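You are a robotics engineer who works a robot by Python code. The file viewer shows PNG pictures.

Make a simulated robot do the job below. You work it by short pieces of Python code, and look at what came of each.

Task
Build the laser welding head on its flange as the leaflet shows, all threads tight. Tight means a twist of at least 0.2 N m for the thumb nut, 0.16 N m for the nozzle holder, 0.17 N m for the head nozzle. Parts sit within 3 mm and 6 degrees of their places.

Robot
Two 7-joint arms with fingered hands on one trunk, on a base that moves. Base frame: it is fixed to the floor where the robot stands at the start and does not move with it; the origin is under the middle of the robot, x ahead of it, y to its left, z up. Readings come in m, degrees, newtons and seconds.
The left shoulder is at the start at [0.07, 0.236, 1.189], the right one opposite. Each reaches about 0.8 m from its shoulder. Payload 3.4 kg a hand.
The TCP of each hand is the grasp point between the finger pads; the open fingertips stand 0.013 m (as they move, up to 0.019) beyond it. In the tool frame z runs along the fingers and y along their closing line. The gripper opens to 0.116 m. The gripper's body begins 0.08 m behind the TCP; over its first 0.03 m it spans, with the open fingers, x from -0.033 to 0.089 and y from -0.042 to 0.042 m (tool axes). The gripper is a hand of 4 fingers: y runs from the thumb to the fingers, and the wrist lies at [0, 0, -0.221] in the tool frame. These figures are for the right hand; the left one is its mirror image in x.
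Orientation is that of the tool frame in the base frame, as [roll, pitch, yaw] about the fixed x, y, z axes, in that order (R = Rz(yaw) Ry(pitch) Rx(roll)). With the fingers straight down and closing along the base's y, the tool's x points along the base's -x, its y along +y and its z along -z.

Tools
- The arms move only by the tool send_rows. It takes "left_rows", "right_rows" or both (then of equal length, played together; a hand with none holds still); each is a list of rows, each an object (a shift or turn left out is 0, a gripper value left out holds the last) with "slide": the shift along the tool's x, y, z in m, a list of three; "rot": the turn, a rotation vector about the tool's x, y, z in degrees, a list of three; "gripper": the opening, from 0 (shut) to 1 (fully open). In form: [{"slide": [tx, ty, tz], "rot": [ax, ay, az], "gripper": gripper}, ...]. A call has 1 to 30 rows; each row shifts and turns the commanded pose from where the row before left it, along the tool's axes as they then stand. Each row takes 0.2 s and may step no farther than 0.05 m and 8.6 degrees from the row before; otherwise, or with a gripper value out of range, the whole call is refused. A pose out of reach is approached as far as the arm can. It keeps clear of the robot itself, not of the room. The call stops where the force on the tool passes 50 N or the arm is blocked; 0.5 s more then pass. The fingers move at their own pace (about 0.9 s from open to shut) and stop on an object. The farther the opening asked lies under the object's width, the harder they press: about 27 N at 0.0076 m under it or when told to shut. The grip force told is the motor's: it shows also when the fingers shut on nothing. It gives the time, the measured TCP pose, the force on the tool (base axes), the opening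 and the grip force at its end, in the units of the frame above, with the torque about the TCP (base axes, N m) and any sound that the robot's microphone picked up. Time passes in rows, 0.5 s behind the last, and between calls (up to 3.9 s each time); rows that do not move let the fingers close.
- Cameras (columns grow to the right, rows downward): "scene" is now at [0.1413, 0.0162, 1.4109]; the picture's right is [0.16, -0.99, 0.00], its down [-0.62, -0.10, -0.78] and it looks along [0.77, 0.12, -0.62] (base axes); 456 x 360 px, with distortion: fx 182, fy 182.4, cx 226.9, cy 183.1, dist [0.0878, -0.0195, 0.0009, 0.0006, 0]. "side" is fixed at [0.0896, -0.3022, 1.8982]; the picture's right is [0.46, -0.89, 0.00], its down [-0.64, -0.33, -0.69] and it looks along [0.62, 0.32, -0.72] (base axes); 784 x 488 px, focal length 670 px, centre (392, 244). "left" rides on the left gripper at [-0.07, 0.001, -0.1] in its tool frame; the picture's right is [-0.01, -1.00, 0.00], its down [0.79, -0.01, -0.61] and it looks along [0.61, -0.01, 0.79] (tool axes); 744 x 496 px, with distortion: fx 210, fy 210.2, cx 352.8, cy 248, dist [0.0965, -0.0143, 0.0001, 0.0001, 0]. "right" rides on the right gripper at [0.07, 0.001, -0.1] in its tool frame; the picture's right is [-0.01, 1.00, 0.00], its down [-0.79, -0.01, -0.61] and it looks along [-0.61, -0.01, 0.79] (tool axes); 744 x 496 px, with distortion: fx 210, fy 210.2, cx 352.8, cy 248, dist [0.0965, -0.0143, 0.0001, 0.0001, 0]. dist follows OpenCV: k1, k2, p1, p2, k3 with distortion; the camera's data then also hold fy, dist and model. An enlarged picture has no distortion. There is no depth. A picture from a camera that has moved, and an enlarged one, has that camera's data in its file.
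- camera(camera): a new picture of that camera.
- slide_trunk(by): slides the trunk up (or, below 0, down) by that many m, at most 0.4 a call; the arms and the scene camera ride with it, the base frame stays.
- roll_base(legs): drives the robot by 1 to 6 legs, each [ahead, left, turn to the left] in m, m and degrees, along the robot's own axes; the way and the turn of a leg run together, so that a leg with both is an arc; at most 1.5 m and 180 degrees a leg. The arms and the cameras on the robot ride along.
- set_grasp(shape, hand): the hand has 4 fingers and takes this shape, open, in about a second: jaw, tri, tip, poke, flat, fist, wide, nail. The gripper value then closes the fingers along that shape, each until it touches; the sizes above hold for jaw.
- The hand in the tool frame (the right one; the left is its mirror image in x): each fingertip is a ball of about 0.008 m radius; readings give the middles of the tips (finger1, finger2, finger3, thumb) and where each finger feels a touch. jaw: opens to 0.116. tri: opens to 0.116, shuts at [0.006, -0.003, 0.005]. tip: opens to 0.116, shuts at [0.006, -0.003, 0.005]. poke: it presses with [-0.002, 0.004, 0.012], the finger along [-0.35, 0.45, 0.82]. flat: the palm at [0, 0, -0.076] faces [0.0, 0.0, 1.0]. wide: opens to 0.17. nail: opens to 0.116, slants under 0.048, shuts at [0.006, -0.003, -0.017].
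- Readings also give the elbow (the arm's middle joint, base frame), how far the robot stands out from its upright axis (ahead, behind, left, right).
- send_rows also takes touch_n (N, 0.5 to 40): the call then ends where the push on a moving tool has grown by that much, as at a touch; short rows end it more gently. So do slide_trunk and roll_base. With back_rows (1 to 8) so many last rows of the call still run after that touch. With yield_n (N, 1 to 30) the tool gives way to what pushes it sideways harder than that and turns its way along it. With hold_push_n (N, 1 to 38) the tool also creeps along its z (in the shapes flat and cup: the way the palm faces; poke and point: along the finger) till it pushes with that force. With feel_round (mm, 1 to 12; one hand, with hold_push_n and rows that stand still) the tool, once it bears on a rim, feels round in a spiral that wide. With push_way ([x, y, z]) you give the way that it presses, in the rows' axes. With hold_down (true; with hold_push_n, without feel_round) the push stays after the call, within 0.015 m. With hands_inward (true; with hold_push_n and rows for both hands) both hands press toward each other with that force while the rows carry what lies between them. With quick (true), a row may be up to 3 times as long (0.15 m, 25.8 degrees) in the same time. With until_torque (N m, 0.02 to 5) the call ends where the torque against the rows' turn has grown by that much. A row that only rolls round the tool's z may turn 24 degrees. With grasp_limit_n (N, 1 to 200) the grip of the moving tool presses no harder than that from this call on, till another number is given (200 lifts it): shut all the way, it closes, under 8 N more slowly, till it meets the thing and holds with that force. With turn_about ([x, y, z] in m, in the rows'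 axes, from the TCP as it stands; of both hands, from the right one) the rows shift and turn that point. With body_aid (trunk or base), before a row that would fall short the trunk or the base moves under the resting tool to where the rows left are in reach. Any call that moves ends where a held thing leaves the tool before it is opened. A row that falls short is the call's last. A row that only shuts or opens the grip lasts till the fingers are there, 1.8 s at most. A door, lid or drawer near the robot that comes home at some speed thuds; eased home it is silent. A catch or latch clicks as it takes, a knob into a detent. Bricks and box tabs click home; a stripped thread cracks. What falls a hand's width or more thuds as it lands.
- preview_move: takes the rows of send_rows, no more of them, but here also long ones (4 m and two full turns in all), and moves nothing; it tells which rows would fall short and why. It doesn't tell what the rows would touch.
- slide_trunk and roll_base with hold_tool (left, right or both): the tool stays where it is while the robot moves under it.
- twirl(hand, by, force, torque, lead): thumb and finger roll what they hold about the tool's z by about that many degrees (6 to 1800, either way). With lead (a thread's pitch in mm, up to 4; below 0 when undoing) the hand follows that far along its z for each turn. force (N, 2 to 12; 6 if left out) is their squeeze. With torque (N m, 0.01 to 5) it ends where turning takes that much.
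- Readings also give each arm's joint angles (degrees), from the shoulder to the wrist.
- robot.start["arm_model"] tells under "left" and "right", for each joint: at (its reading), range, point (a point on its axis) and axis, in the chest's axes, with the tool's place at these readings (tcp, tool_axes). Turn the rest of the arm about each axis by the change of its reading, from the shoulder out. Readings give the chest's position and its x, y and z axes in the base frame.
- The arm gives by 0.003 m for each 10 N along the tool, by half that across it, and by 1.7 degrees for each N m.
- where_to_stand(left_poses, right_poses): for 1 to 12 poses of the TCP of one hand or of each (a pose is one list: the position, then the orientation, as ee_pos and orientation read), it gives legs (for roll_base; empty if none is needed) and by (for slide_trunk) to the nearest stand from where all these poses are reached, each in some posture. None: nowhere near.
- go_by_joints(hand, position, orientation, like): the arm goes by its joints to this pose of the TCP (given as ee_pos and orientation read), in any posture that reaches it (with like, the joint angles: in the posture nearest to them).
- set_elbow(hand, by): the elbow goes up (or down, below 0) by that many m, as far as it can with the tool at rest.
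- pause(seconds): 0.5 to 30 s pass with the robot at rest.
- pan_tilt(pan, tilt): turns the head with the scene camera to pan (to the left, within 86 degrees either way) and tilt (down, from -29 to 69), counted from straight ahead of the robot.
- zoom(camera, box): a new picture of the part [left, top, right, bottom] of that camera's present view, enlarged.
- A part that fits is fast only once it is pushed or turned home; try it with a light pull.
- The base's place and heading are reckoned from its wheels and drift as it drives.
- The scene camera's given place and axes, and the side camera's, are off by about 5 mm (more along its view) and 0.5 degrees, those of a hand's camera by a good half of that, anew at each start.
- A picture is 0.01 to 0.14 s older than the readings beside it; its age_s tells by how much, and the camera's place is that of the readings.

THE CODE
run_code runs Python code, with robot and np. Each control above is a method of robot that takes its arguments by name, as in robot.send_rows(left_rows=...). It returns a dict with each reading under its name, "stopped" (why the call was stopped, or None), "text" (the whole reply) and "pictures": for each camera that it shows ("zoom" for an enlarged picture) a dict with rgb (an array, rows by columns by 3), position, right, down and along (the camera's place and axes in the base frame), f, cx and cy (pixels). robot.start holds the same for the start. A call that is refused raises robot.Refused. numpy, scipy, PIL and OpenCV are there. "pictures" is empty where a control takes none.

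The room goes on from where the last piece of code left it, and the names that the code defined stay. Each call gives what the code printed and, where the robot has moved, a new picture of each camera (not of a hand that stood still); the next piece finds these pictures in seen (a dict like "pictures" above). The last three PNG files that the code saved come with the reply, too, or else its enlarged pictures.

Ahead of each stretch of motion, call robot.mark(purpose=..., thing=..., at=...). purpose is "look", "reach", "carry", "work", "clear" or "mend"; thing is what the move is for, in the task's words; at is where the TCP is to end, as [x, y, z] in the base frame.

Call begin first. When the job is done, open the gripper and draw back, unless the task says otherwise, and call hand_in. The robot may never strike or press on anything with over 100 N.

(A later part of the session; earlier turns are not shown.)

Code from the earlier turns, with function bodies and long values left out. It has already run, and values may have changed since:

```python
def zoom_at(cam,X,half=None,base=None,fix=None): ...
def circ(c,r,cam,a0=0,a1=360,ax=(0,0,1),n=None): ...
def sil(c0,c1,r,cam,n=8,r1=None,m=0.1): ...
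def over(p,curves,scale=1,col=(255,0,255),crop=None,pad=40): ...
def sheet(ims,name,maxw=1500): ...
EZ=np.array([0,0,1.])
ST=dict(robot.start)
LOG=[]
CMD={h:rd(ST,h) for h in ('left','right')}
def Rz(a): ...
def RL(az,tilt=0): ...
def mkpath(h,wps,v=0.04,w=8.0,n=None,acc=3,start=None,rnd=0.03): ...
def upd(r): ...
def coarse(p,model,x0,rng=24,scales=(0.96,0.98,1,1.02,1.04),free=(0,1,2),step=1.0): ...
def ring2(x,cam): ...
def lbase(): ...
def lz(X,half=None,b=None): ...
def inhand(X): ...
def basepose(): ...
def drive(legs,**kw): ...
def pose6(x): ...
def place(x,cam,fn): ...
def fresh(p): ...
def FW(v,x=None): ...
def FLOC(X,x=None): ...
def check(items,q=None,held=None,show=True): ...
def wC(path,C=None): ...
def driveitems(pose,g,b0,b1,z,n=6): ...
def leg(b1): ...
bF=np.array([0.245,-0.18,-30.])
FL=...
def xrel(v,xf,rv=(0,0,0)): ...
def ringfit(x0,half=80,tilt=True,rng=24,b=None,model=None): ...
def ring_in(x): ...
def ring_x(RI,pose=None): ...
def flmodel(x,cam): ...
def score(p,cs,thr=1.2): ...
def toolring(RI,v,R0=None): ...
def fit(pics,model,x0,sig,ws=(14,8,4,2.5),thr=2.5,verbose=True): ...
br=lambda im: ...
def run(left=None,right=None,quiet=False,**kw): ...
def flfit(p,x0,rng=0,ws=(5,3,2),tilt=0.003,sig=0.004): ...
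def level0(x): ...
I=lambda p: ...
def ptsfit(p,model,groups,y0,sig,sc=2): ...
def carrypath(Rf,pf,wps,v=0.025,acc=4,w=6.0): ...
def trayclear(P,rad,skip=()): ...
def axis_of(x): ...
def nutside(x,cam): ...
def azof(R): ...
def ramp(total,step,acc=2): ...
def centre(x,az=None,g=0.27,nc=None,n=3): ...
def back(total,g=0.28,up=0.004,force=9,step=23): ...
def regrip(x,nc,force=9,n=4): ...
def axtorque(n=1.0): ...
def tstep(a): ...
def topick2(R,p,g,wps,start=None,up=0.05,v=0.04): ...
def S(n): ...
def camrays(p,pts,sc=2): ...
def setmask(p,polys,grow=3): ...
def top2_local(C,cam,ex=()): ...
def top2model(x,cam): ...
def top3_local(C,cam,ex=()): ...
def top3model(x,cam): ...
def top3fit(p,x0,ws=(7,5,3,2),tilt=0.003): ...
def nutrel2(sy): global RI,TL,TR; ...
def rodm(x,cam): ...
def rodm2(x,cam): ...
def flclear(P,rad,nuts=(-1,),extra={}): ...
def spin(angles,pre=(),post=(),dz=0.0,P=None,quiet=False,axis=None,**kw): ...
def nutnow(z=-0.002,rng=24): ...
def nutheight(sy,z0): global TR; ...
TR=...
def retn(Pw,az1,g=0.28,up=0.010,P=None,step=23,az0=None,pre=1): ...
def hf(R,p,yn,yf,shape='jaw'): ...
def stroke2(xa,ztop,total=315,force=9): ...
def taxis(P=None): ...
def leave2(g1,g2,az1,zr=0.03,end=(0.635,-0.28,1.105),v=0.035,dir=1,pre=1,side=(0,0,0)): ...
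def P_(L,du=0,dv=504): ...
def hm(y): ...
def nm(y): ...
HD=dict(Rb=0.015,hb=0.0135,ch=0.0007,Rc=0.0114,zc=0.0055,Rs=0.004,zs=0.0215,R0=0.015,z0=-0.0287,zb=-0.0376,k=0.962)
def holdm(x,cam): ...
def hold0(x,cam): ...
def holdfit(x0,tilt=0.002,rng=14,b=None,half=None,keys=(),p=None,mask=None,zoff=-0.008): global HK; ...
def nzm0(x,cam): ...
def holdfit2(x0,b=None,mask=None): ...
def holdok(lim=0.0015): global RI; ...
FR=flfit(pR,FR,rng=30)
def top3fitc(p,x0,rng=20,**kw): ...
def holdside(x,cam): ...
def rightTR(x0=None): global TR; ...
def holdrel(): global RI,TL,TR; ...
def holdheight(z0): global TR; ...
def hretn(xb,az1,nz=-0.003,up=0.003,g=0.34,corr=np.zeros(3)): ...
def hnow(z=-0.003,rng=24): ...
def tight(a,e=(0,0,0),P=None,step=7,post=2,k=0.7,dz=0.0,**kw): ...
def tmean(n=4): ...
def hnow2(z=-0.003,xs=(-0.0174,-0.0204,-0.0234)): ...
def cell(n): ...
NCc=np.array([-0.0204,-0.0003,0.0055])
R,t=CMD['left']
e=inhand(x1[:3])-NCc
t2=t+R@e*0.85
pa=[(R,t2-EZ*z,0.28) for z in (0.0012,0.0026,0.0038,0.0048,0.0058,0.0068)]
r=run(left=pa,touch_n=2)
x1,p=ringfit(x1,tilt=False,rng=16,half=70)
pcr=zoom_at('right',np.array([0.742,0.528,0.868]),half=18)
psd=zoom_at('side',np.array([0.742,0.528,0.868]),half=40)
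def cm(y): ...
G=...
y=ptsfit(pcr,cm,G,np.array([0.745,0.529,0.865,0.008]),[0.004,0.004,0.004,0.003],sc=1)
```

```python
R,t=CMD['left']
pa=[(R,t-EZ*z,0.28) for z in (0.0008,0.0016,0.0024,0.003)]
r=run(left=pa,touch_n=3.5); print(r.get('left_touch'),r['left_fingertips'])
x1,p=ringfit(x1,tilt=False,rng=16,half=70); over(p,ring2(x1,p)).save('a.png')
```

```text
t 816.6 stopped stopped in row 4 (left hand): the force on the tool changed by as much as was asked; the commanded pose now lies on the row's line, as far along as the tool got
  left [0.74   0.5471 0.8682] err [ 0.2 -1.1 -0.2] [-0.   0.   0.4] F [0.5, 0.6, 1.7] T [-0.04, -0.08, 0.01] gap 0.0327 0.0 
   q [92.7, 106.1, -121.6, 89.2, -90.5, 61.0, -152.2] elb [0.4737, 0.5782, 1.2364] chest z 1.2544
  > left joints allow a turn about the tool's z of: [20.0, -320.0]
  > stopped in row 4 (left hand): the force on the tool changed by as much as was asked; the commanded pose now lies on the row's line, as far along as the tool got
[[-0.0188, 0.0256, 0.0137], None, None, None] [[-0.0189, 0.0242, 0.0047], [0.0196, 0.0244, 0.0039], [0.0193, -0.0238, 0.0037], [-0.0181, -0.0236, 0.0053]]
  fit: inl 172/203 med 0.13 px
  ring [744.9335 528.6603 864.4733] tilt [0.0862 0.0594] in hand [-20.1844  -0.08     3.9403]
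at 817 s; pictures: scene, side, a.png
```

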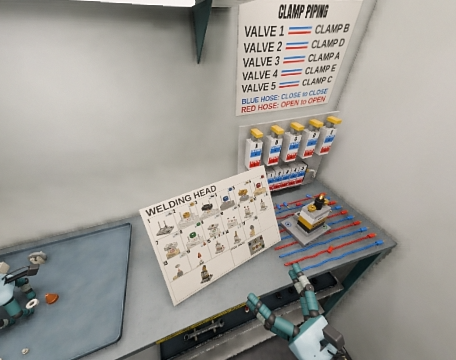

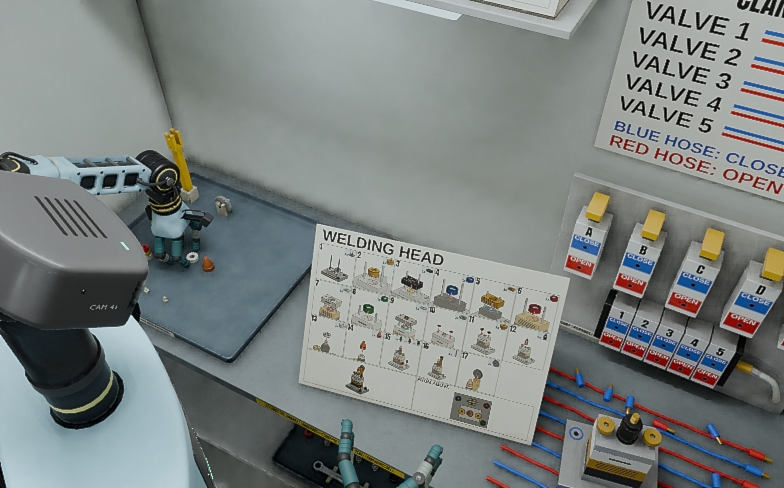

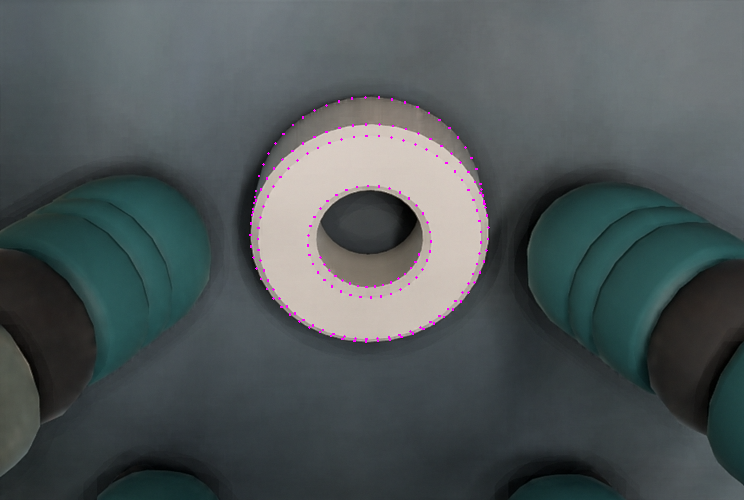

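```python
R,t=CMD['left']
r=run(left=[(R,t,0.28)]*1+[(R,t,0.0)]*7,grasp_limit_n=5.5,hold_push_n=3); print(r.get('left_touch'),r['left_fingertips'])
def cerm(x,cam):
    c=x[:3];R,h,ri,ch=x[3:7]; ax=axis_of(x)
    return [circ(c,R-ch,cam,-60,60,ax),circ(c,R-ch,cam,125,235,ax),circ(c-ax*ch,R,cam,-60,60,ax),circ(c,ri+ch,cam,0,350,ax,n=36),circ(c-ax*ch,ri,cam,-70,70,ax,n=16),circ(c-ax*ch,ri,cam,110,250,ax,n=16),circ(c-ax*(h-ch),R,cam,-60,60,ax),circ(c-ax*(h-ch),ri,cam,135,225,ax,n=12)]
def cerfit(x0,tilt=0.08,rng=12,b=None,half=60):
    p=lz(x0[:3],half=half,b=b); x=coarse(p,cerm,np.array(x0[:9]),rng=rng,scales=(0.98,0.99,1,1.01,1.02))
    x=fit([p],cerm,x,[.004,.004,.004,0,0,0,0,tilt,tilt],ws=(4,3,2),thr=1.2,verbose=False); print('  ring sc %.2f'%score(p,cerm(x,p),thr=0.8),'tilt',np.degrees(x[7:9]),'in hand',inhand(x[:3])*1000); return x,p
x2,p=cerfit(x1); over(p,cerm(x2,p)).save('a.png')
```

```text
t 819.5 stopped None
  left [0.7386 0.5479 0.8682] err [-1.2 -0.3 -0.2] [-0.   0.   0.4] F [1.0, 0.7, 2.9] T [-0.08, 0.01, 0.01] gap 0.0127 4.6 
   q [92.6, 106.1, -121.7, 89.0, -90.3, 60.8, -152.3] elb [0.4731, 0.5769, 1.2393] chest z 1.2544
  > left joints allow a turn about the tool's z of: [20.0, -320.0]
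[[-0.0196, 0.0137, 0.0059], None, None, [-0.0187, -0.0124, 0.0074]] [[-0.0189, 0.0177, 0.0042], [0.0193, 0.0059, 0.0037], [0.0192, -0.0064, 0.0047], [-0.0185, -0.017, 0.0043]]
  ring sc 0.87 tilt [0.1017 0.2805] in hand [-20.6056   0.9443   3.4925]
at 820 s; pictures: scene, left, side, a.png
```

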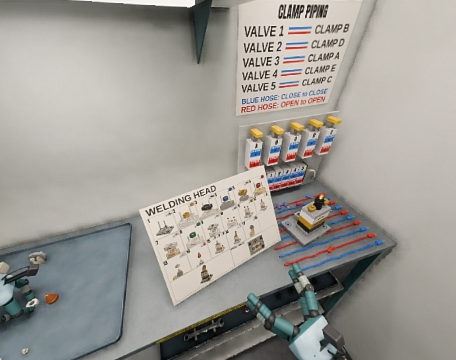

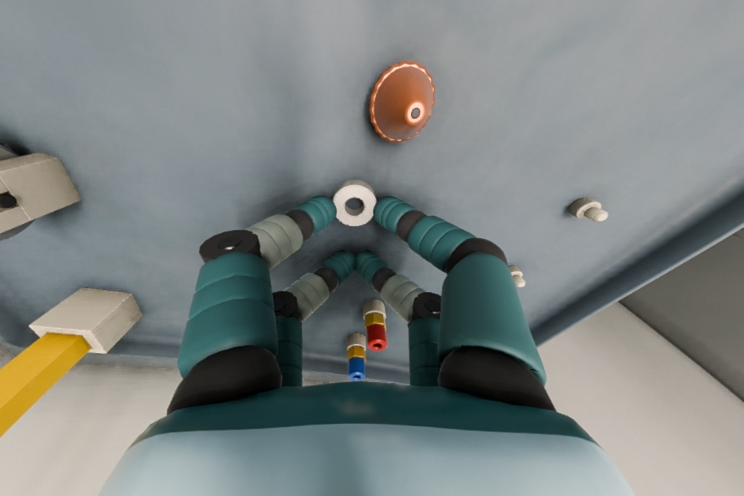

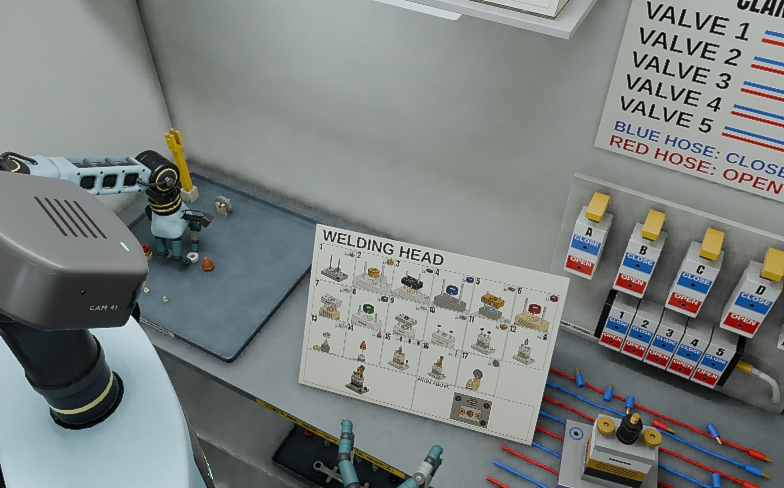

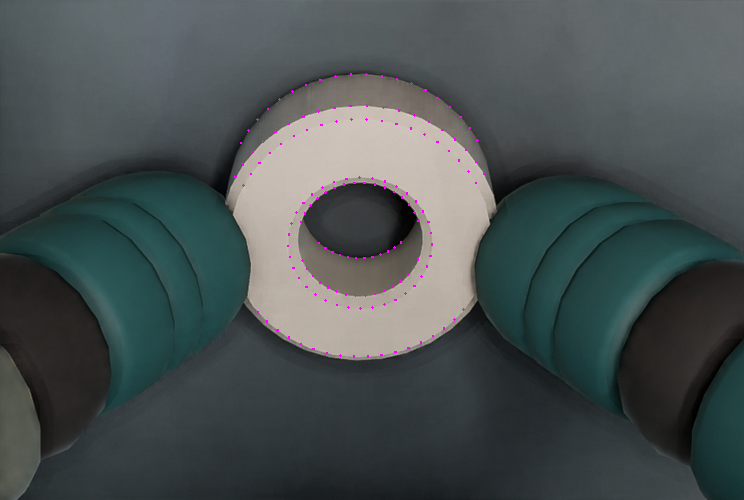

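```python
RI=ring_in(x2)
def cerok(lim=0.0008):
    global RI
    x,p=cerfit(ring_x(RI)); n=ring_in(x); d=np.linalg.norm(n[1]-RI[1]); da=np.degrees(np.linalg.norm(n[0]-RI[0])); RI=n; print('  moved %.2f mm %.1f deg'%(d*1000,da),np.degrees(n[0][:2])); return d<lim and da<3,over(p,cerm(x,p))
robot.mark(purpose='carry',thing='ceramic ring',at=[0.675,-0.365,1.035])
R,t=CMD['left']
r=run(left=[(R,t+EZ*z,0.0) for z in (0.002,0.006,0.012,0.018,0.022)]); print(r.get('left_touch'),r['left_fingertips'])
ok,im=cerok(); ims=[im]
upd(robot.pause(seconds=1.0)); ok,im=cerok(); ims.append(im)
sheet(ims,'a.png')
```

```text
t 821.0 stopped None
  left [0.7396 0.5483 0.8892] err [-0.2  0.1 -1.2] [0.1  0.03 0.3 ] F [-0.8, -0.1, 0.2] T [0.0, 0.0, -0.02] gap 0.0135 3.4 
   q [92.2, 108.4, -117.0, 91.6, -91.7, 65.2, -151.9] elb [0.464, 0.5819, 1.239] chest z 1.2544
  > left joints allow a turn about the tool's z of: [20.0, -320.0]
[[-0.0196, 0.0127, 0.0061], None, None, [-0.0204, -0.0117, 0.0062]] [[-0.0186, 0.0194, 0.0044], [0.0189, 0.0068, 0.0034], [0.0192, -0.0064, 0.0047], [-0.0185, -0.017, 0.0043]]
  ring sc 0.81 tilt [1.8054 0.6824] in hand [-20.735    1.0029   4.0767]
  moved 0.60 mm 1.7 deg [0.1917 1.9194]
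  ring sc 0.79 tilt [1.7975 0.6772] in hand [-20.7451   1.0091   4.0475]
  moved 0.03 mm 0.0 deg [0.1888 1.9104]
at 822 s; pictures: scene, left, side, a.png
```

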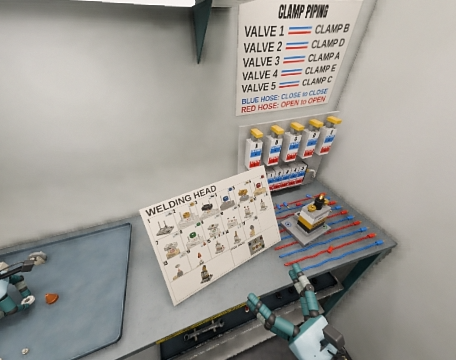

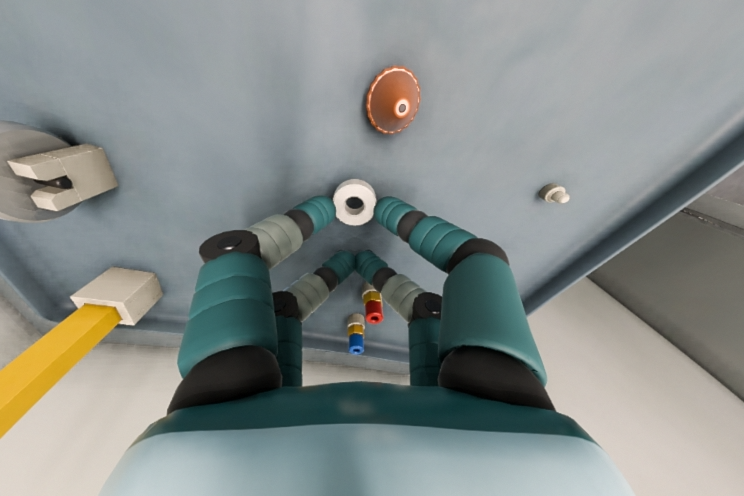

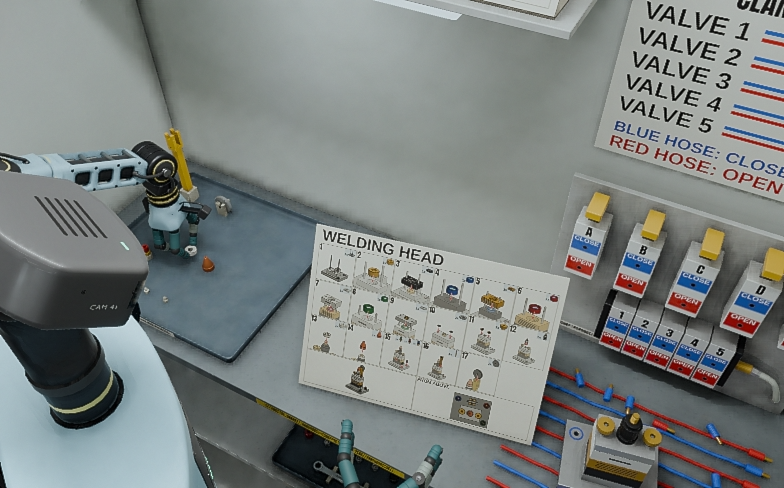

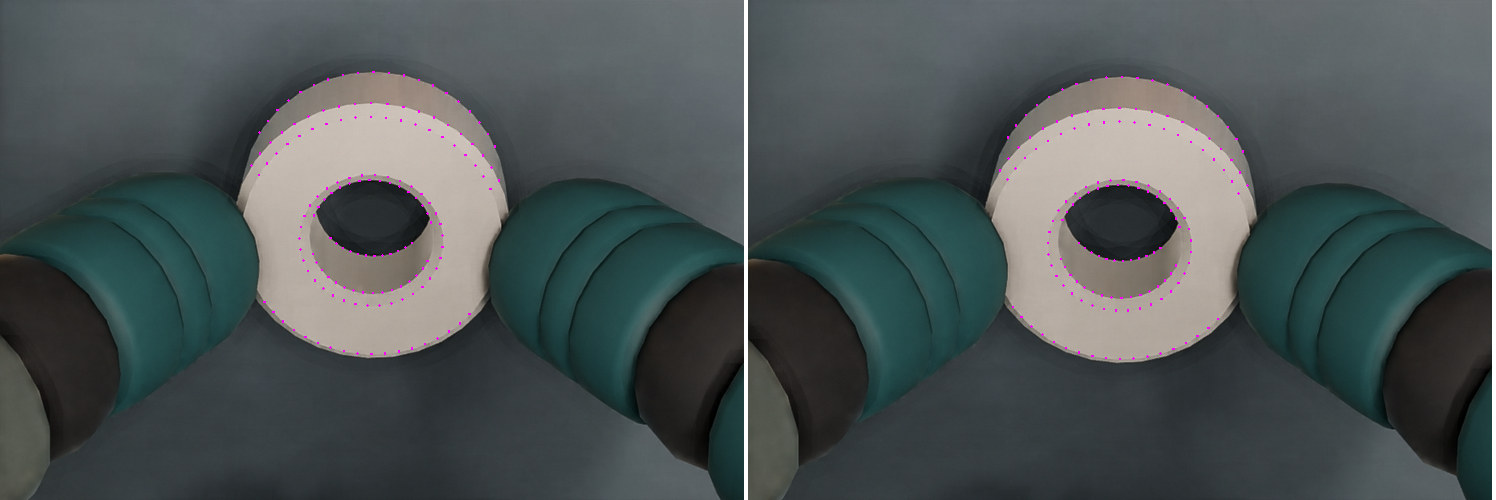

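```python
R0,t0=CMD['left']
Rw,tw=toolring(RI,[0,0,0.180],RL(-80))
pc=carrypath(Rw,tw+np.array([-0.012,0.0,0.0]),[t0+[-0.012,-0.012,0.025],[0.66,0.40,0.965],[0.612,0.29,1.04],[0.60,0.19,1.075],[0.615,0.05,1.075]],v=0.013,acc=5)
held=[((-0.02,0,0.008),0.013)]
q=check(wC(pc),held=held); print(pc[-1][1])
q2=check(driveitems(pc[-1][:2],0,basepose(),np.array(bF,float),ST['chest position'][2]),q=q,held=held)
print(min(min(v for k,v in trayclear(*hf(R,p,[0.018],[0.008]),skip=('ceramic',)).items()) for R,p,g in pc[:12]))
r=run(left=pc[:16]); print(r.get('left_touch'))
ok,im=cerok(); im.save('a.png')
```

```text
n 56 ik err 6.5 dq 3 qmin [  91.   25. -117.   92. -100.   66. -152.] qmax [ 98. 117. -89. 144. -83.  94. -64.] end [ 97.  25. -90.  97. -85.  93. -67.] 
   {'hand-bench': (0.019, 0)}
[ 0.6289 -0.0325  1.0757]
n 6 ik err 0.0 dq 1 qmin [ 97.  25. -90.  96. -85.  92. -69.] qmax [ 97.  25. -90.  96. -85.  92. -69.] end [ 97.  25. -90.  96. -85.  92. -69.] 
   {'hand-stack': (0.01, 5)}
0.025268667243638996
t 825.8 stopped None
  left [0.6651 0.4091 0.9596] err [ 0.1 -0.6 -2.6] [0.1  0.25 0.35] F [-0.1, -0.7, -0.4] T [0.07, -0.02, 0.0] gap 0.0149 3.2 
   q [91.5, 117.0, -106.3, 129.6, -100.6, 78.9, -122.8] elb [0.4246, 0.59, 1.2458] chest z 1.2562
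  > left joints allow a turn about the tool's z of: [50.0, -300.0]
[[-0.0203, 0.0122, 0.0068], None, None, [-0.0198, -0.0124, 0.0057]]
  ring sc 0.82 tilt [0.842  0.2614] in hand [-20.8286   0.3448   3.9772]
  moved 0.67 mm 0.5 deg [0.089  1.3975]
at 826 s; pictures: scene, left, side, a.png
```

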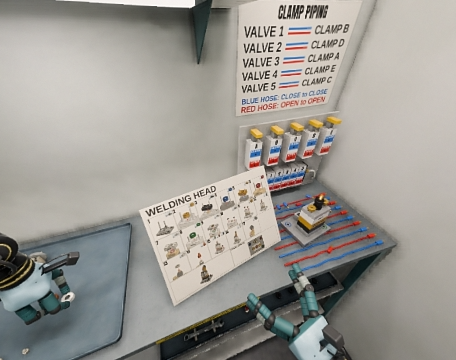

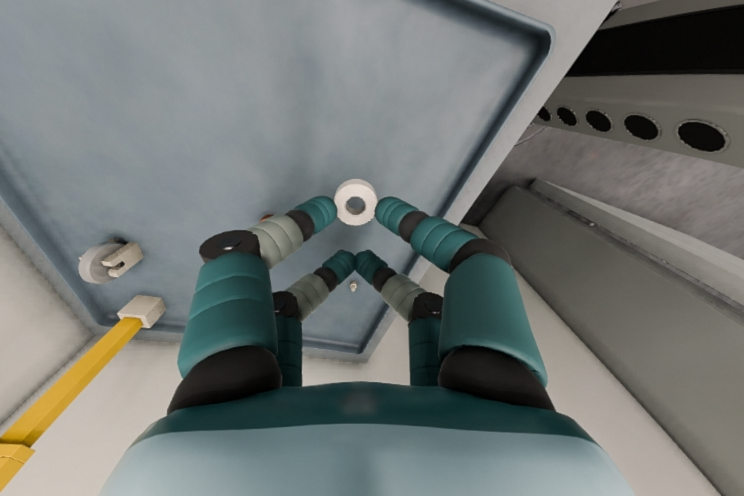

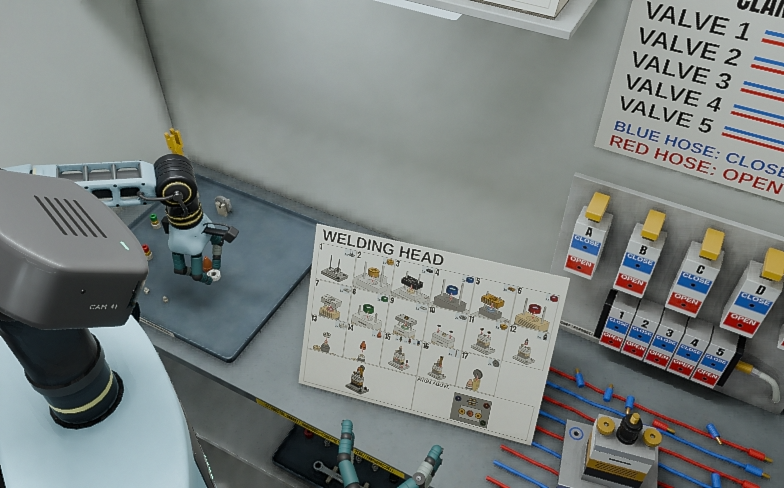

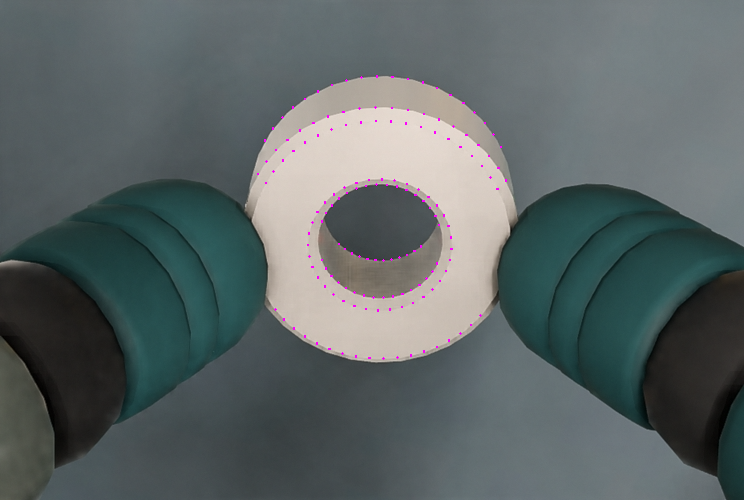

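```python
Rw,tw=toolring(RI,[0,0,0.180],RL(-80))
pc=carrypath(Rw,tw+np.array([-0.012,0.0,0.0]),[[0.64,0.31,1.03],[0.63,0.20,1.085],[0.63,0.06,1.09]],v=0.016,acc=4)
q=check(wC(pc),held=held)
r=run(left=pc[:12]); ok,im=cerok(0.001); ims=[im]
if ok:
    r=run(left=pc[12:]); ok,im=cerok(0.001); ims.append(im)
if ok:
    r=drive([leg(bF)]); ok,im=cerok(0.001); ims=[im]
    pR=zoom_at('right',FW([0,0,0.047],FR),half=90); FR=flfit(pR,FR,rng=30)
    x0=level0(FR[:6]+np.array([-0.002,-0.002,0,0,0,0])); b=lbase(); pL=lz(FW([0,0,0.11],x0),half=130,b=b)
    br(over(pL,top3model(x0,fresh(pL)),scale=2)).save('b.png'); ims.append(over(pR,flmodel(FR,pR)))
sheet(ims,'a.png')
```

```text
n 34 ik err 0.0 dq 4 qmin [  92.   25. -106.   97. -100.   79. -123.] qmax [103. 117. -93. 140. -81.  95. -67.] end [ 99.  25. -94.  97. -83.  90. -68.] 
   {}
t 828.7 stopped None
  left [0.636  0.2746 1.0464] err [-0.8 -0.1 -1.2] [-0.15 -0.02  0.32] F [0.1, 0.0, 0.3] T [0.01, 0.01, -0.01] gap 0.0149 2.4 
   q [96.8, 96.1, -93.1, 140.7, -88.4, 92.9, -92.9] elb [0.5219, 0.5565, 1.2516] chest z 1.2524
  > left joints allow a turn about the tool's z of: [80.0, -260.0]
  ring sc 0.82 tilt [0.5573 0.0196] in hand [-20.9277   0.3299   4.0629]
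  moved 0.13 mm 0.1 deg [-0.0556  1.3634]
t 834.3 stopped None
  left [ 0.6308 -0.0325  1.0737] err [ 1.2 -0.2 -1.9] [-0.17 -0.14  0.2 ] F [-1.0, -0.1, 0.4] T [0.01, -0.02, 0.0] gap 0.0149 3.1 
   q [98.8, 25.2, -93.0, 98.0, -83.6, 90.1, -66.9] elb [0.6538, 0.27, 1.2938] chest z 1.2559
  > left joints allow a turn about the tool's z of: [100.0, -240.0]
  ring sc 0.79 tilt [ 0.1216 -0.1973] in hand [-20.9769   0.3571   4.093 ]
  moved 0.06 mm 0.1 deg [-0.1281  1.4788]
t 836.9 stopped None
  left [ 0.668  -0.3685  1.0728] err [0. 0. 0.] [ 0.28 -0.36  0.1 ] F [1.0, -0.5, -0.3] T [0.03, 0.0, 0.0] gap 0.0149 2.6 
   q [98.9, 24.9, -93.1, 97.7, -83.5, 90.4, -67.0] elb [0.6998, -0.0649, 1.2966] chest z 1.2548
  base [0.2498, -0.1837, -30.2] out [0.521, 0.263, 0.383, 0.463] [0.2536, -0.1851, 1.2548] -29.91
  ring sc 0.90 tilt [ 0.0763 -0.3143] in hand [-20.9653   0.3476   4.1476]
  moved 0.06 mm 0.1 deg [-0.2339  1.4158]
  flange [ 687.2191 -375.5706  891.2039] [11.3955 -0.0312 -0.2931] top [0.2262 0.0515] sc 0.72
at 837 s; pictures: scene, right, left, side, b.png, a.png
```

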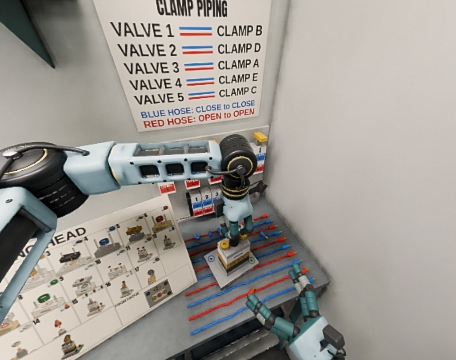

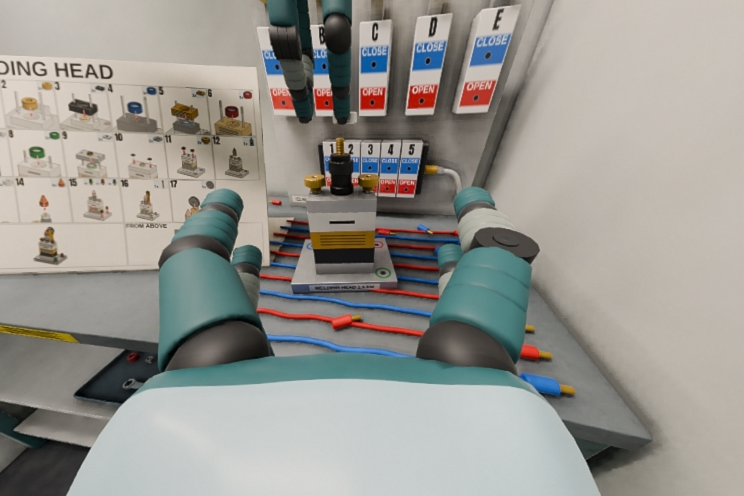

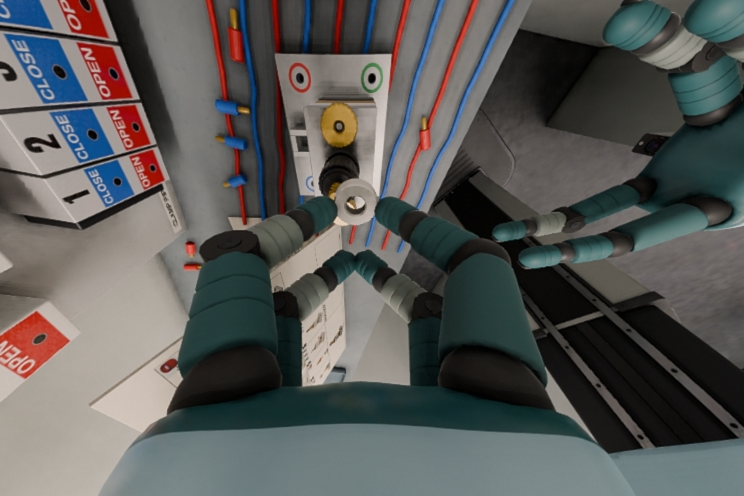

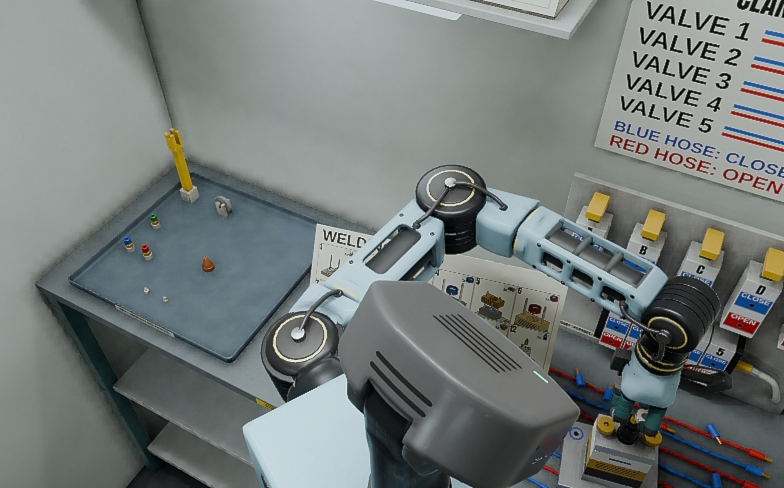

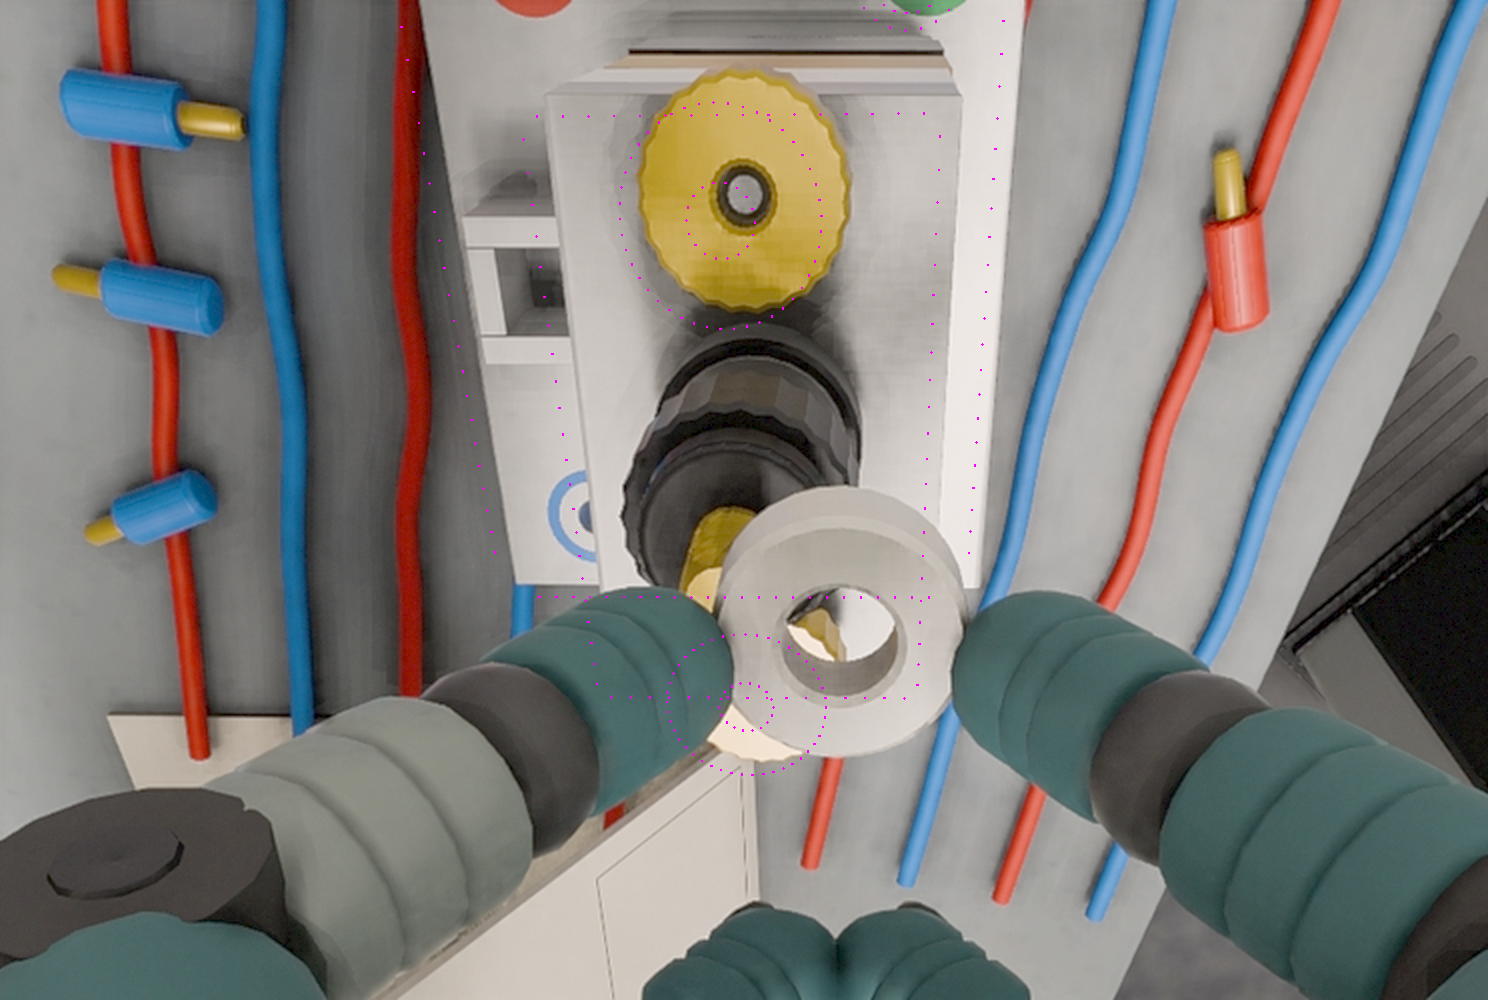

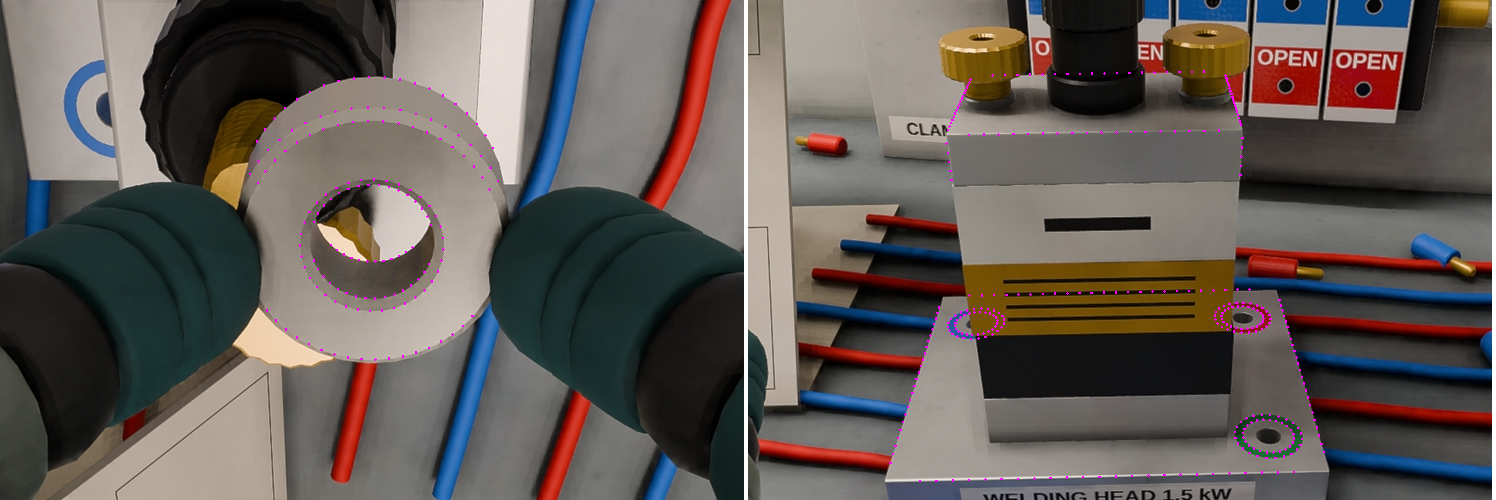

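```python
polyC=[[(-600,1000),(0,830),(100,788),(200,785),(300,725),(420,690),(480,655),(600,590),(690,590),(715,605),(740,530),(840,482),(930,520),(965,610),(1040,585),(1120,610),(1215,668),(1270,712),(1350,720),(1488,810),(2100,900),(2100,1700),(1200,1700),(1200,960),(1160,865),(1095,820),(955,715),(900,755),(830,762),(735,710),(600,815),(535,855),(380,1000),(380,1700),(-600,1700)],
 [(630,1000),(750,900),(840,930),(920,900),(1040,1000),(1100,1700),(500,1700)]]
MASKC=[camrays(pL,P) for P in polyC]; FLSEL=[0,1,2,6,7,8,9]
def top4_local(C,cam,ex=()):
    o=top3_local(C,cam); c=np.array([HOFF[0],HOFF[1],0.1322]); D=HD
    return o+[circ(c-EZ*0.0008,0.0147,cam,-100,100),circ(c+EZ*(D['z0']-0.0005),D['R0'],cam,-50,50,n=18),circ(c+EZ*D['zc'],D['Rc'],cam,-100,100)]
HOFF=np.zeros(2)
def top4model(x,cam): return place(x,cam,top4_local)
b=lbase(); pL2=lz(FW([0,-0.01,0.08],x0),half=170,b=b); setmask(pL2,MASKC); TL=top3fitc(pL2,x0,rng=24,ws=(5,3,2)); print(TL-FR[:6])
br(over(pL2,top4model(TL,fresh(pL2)),scale=2)).save('a.png')
```

```text
fit: inl 274/370 med 0.21 px
  top3 [ 682.3742 -380.6972  890.2157] [11.0187 -0.1312  0.5409]
[-0.0048 -0.0051 -0.001  -0.0066 -0.0017  0.0146]
at 837 s; pictures: a.png
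```

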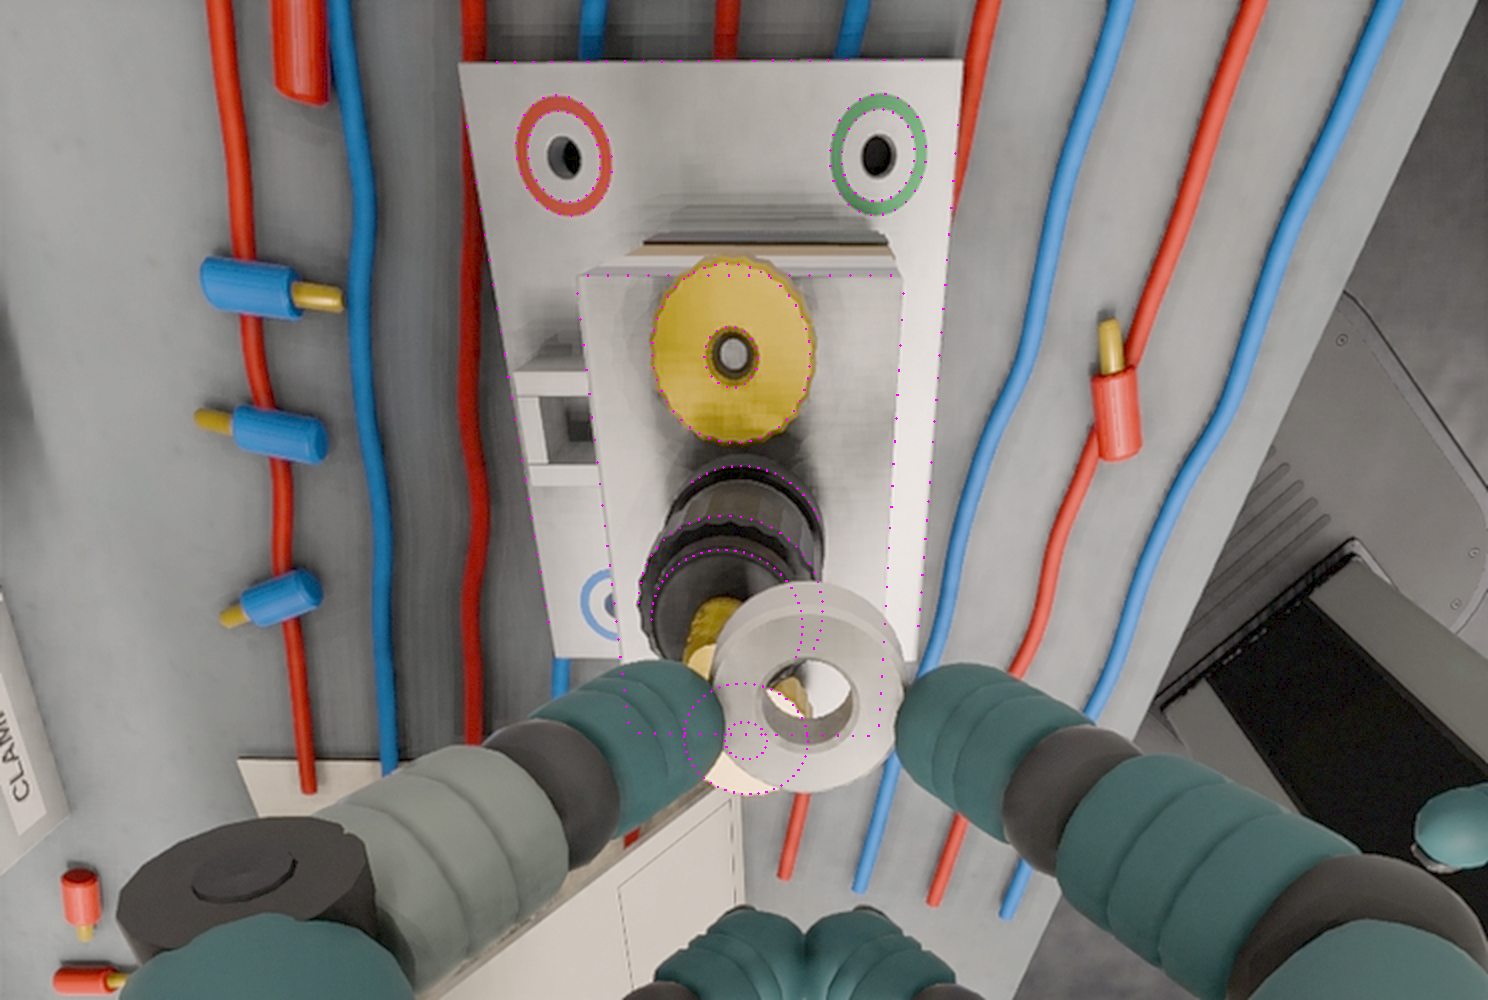

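```python
FL[:6]=TL[:6]
R1,t1=toolring(RI,[0,0,0.1653])
pa=mkpath('left',[(R1,t1+[0,0,0.006]),(R1,t1)],v=0.007,w=4,rnd=0.006)
print([np.round(FLOC(p[1]+p[0]@RI[1])*1000,1) for p in pa])
r=run(left=pa)
def cerside(x,cam):
    c=x[:3];R,h,ri,ch=x[3:7]; ax=axis_of(x)
    return [circ(c-ax*(h-ch),R,cam,-85,85,ax),circ(c-ax*ch,R,cam,-85,85,ax)]+sil(c-ax*ch,c-ax*(h-ch),R,cam,n=6)
def studm(x,cam):
    c=x[:3]; D=HD
    return [circ(c+EZ*(D['zc']-0.0004),0.0122,cam,-80,80),circ(c-EZ*0.0008,0.0147,cam,-80,80),circ(c-EZ*(D['hb']-0.0004),0.0146,cam,-60,60)]+sil(c,c+EZ*D['zc'],0.0125,cam,n=5,m=0.2)+sil(c+EZ*D['z0'],c-EZ*D['hb'],0.0125,cam,n=8,m=0.2)+[circ(c+EZ*D['zs'],D['Rs'],cam,100,260,n=10)]
def cerrel():
    global TL,TR,RI
    b=lbase(); pL=lz(FW([0,-0.01,0.08],TL),half=170,b=b); setmask(pL,MASKC); TL=top3fitc(pL,TL,rng=8,ws=(4,3,2))
    xa,p=cerfit(ring_x(RI),b=b); RI=ring_in(xa); Rf=pose6(TL)[0]; ax=Rf.T@axis_of(xa); v=FLOC(xa[:3],TL); print('L: ring top',v*1000,'tilt',np.degrees(ax[:2]))
    pR=zoom_at('right',FW([0,0,0.148],FR),half=34)
    return xa,v,ax,pL,p,pR
xa,v,ax,pL,p,pR=cerrel()
xs=np.r_[xrel([0,0,0.1322],FR)[:3]]; xs=coarse(pR,studm,xs,rng=16,scales=(1,),free=(1,2)); xs=fit([pR],studm,xs,[0,.002,.002],ws=(3,2),thr=1.0)
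xr_=np.r_[xs+Rz(np.degrees(FR[3]))@(v-[0,0,0.1322]),xa[3:7],0,0]
sheet([over(pL,top4model(TL,fresh(pL))),over(p,cerm(xa,p)),br(over(pR,studm(xs,pR)+cerside(xr_,pR)))],'a.png')
```

```text
[array([-12.1,  -6.1, 177.7]), array([ -9.7,  -4.9, 176.4]), array([ -6.1,  -3. , 174.5]), array([ -2.2,  -1.1, 172.4]), array([ -0.1,  -0. , 169.5]), array([ -0. ,  -0. , 166.6]), array([  0. ,   0. , 165.3])]
t 838.6 stopped None
  left [ 0.6792 -0.3578  1.0597] err [-0.4  1.7  0.2] [ 0.26 -0.48  0.2 ] F [0.5, 0.0, 1.1] T [-0.02, 0.03, 0.01] gap 0.0149 2.6 
   q [97.5, 27.4, -93.9, 98.5, -84.9, 88.9, -68.7] elb [0.7024, -0.0554, 1.2859] chest z 1.2552
  > left joints allow a turn about the tool's z of: [100.0, -240.0]
  fit: inl 263/370 med 0.26 px
  top3 [ 682.0961 -381.8621  889.281 ] [11.0218 -0.0985  0.7296]
  ring sc 0.91 tilt [0.6573 0.2887] in hand [-20.9921   0.3535   4.1242]
L: ring top [ -0.0558   1.1561 166.2655] tilt [-0.0293  0.0592]
  fit: inl 47/108 med 0.46 px
at 839 s; pictures: scene, left, side, a.png
```

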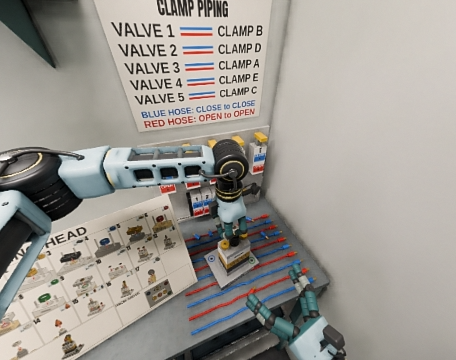

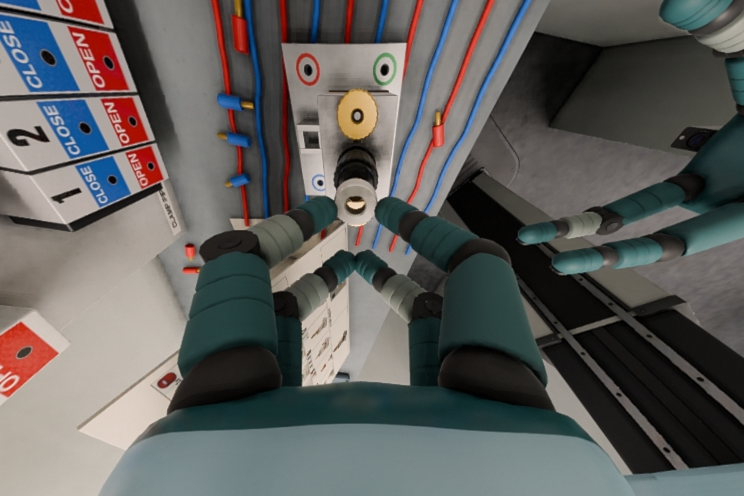

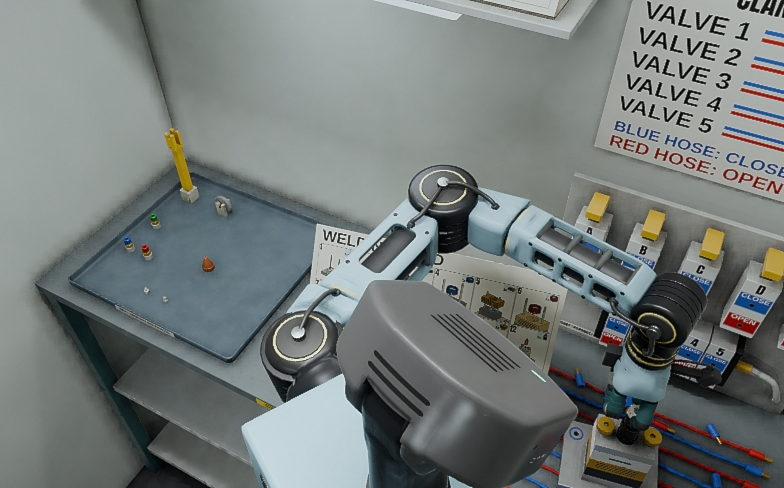

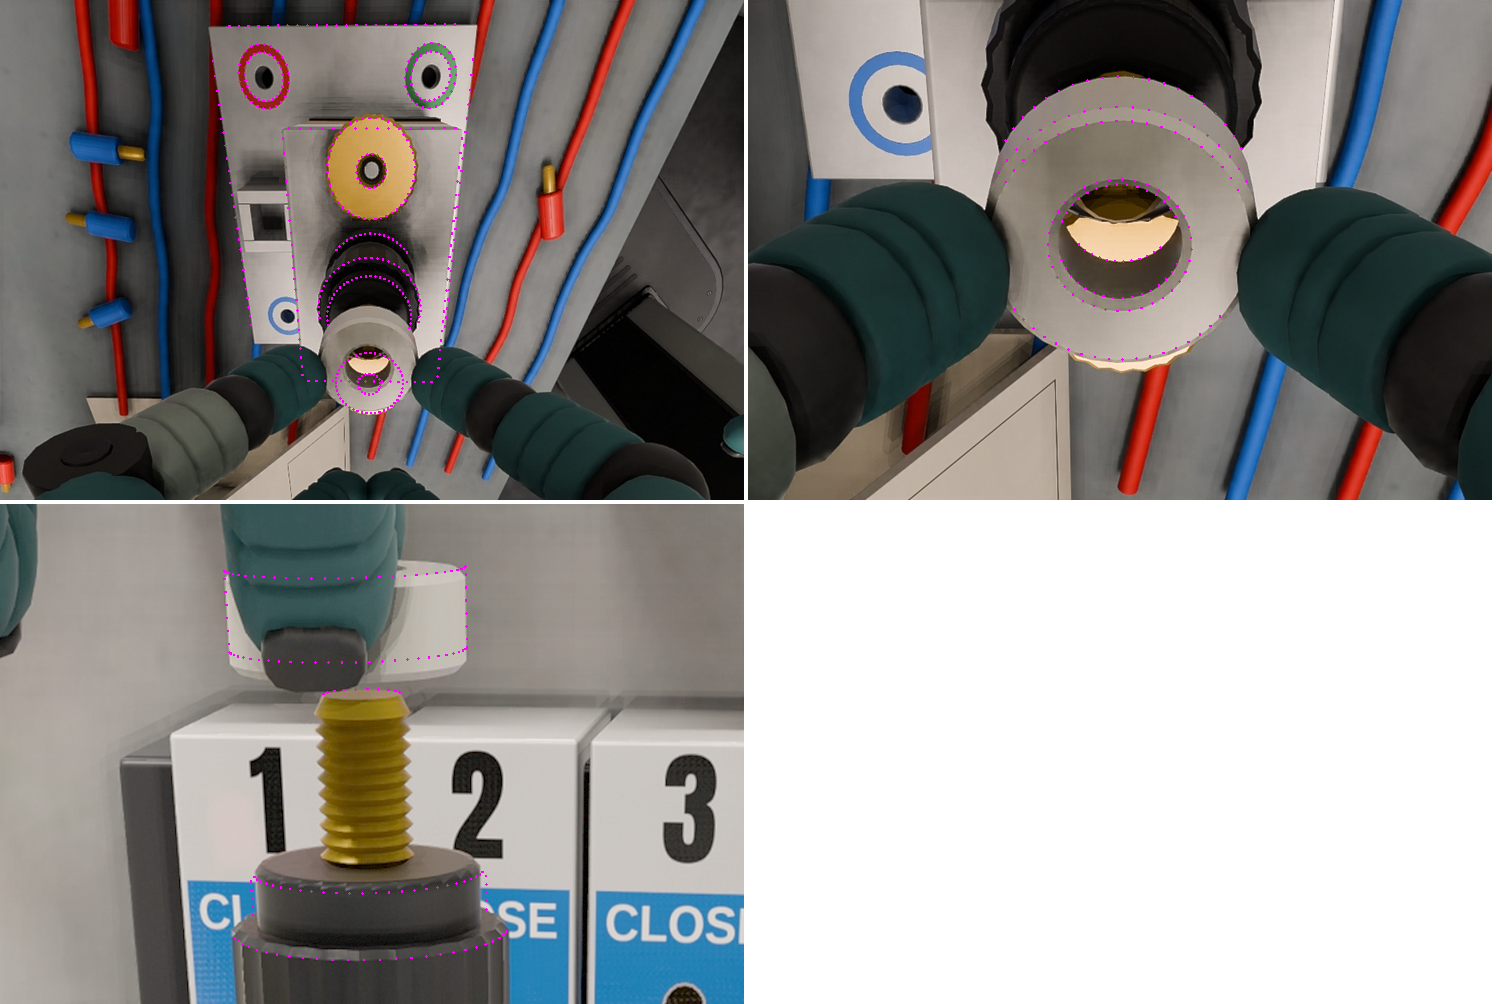

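```python
R1,t1=CMD['left']; c=-Rz(np.degrees(TL[3]))@np.array([0.0,0.0012,0])*0.8
pa=[(R1,t1+c*0.7-EZ*0.0003,0.0),(R1,t1+c-EZ*0.001,0.0)]+[(R1,t1+c-EZ*z,0.0) for z in (0.002,0.0035,0.005)]
r=run(left=pa,touch_n=2.2); print(r.get('left_touch'))
xa,v,ax,pL,p,pR=cerrel()
sheet([over(p,cerm(xa,p)),br(I(pR))],'a.png')
```

```text
t 840.0 stopped None
  left [ 0.68   -0.3576  1.0561] err [0.2 2.8 1.6] [ 0.26 -0.48  0.2 ] F [-0.7, -0.4, -0.1] T [0.05, 0.0, 0.02] gap 0.0149 2.1 
   q [97.0, 27.3, -94.2, 98.4, -85.4, 88.4, -68.8] elb [0.7025, -0.0514, 1.2836] chest z 1.2552
  > left joints allow a turn about the tool's z of: [100.0, -240.0]
[[-0.0198, 0.0114, 0.0063], None, None, [-0.0194, -0.0116, 0.0059]]
  fit: inl 284/370 med 0.23 px
  top3 [ 681.7982 -382.0248  889.8673] [11.0586 -0.0602  0.6992]
  ring sc 0.91 tilt [0.632  0.2461] in hand [-21.0044   0.3533   4.1126]
L: ring top [  0.4239   0.4022 160.6936] tilt [-0.0317  0.0601]
at 840 s; pictures: scene, left, side, a.png
```

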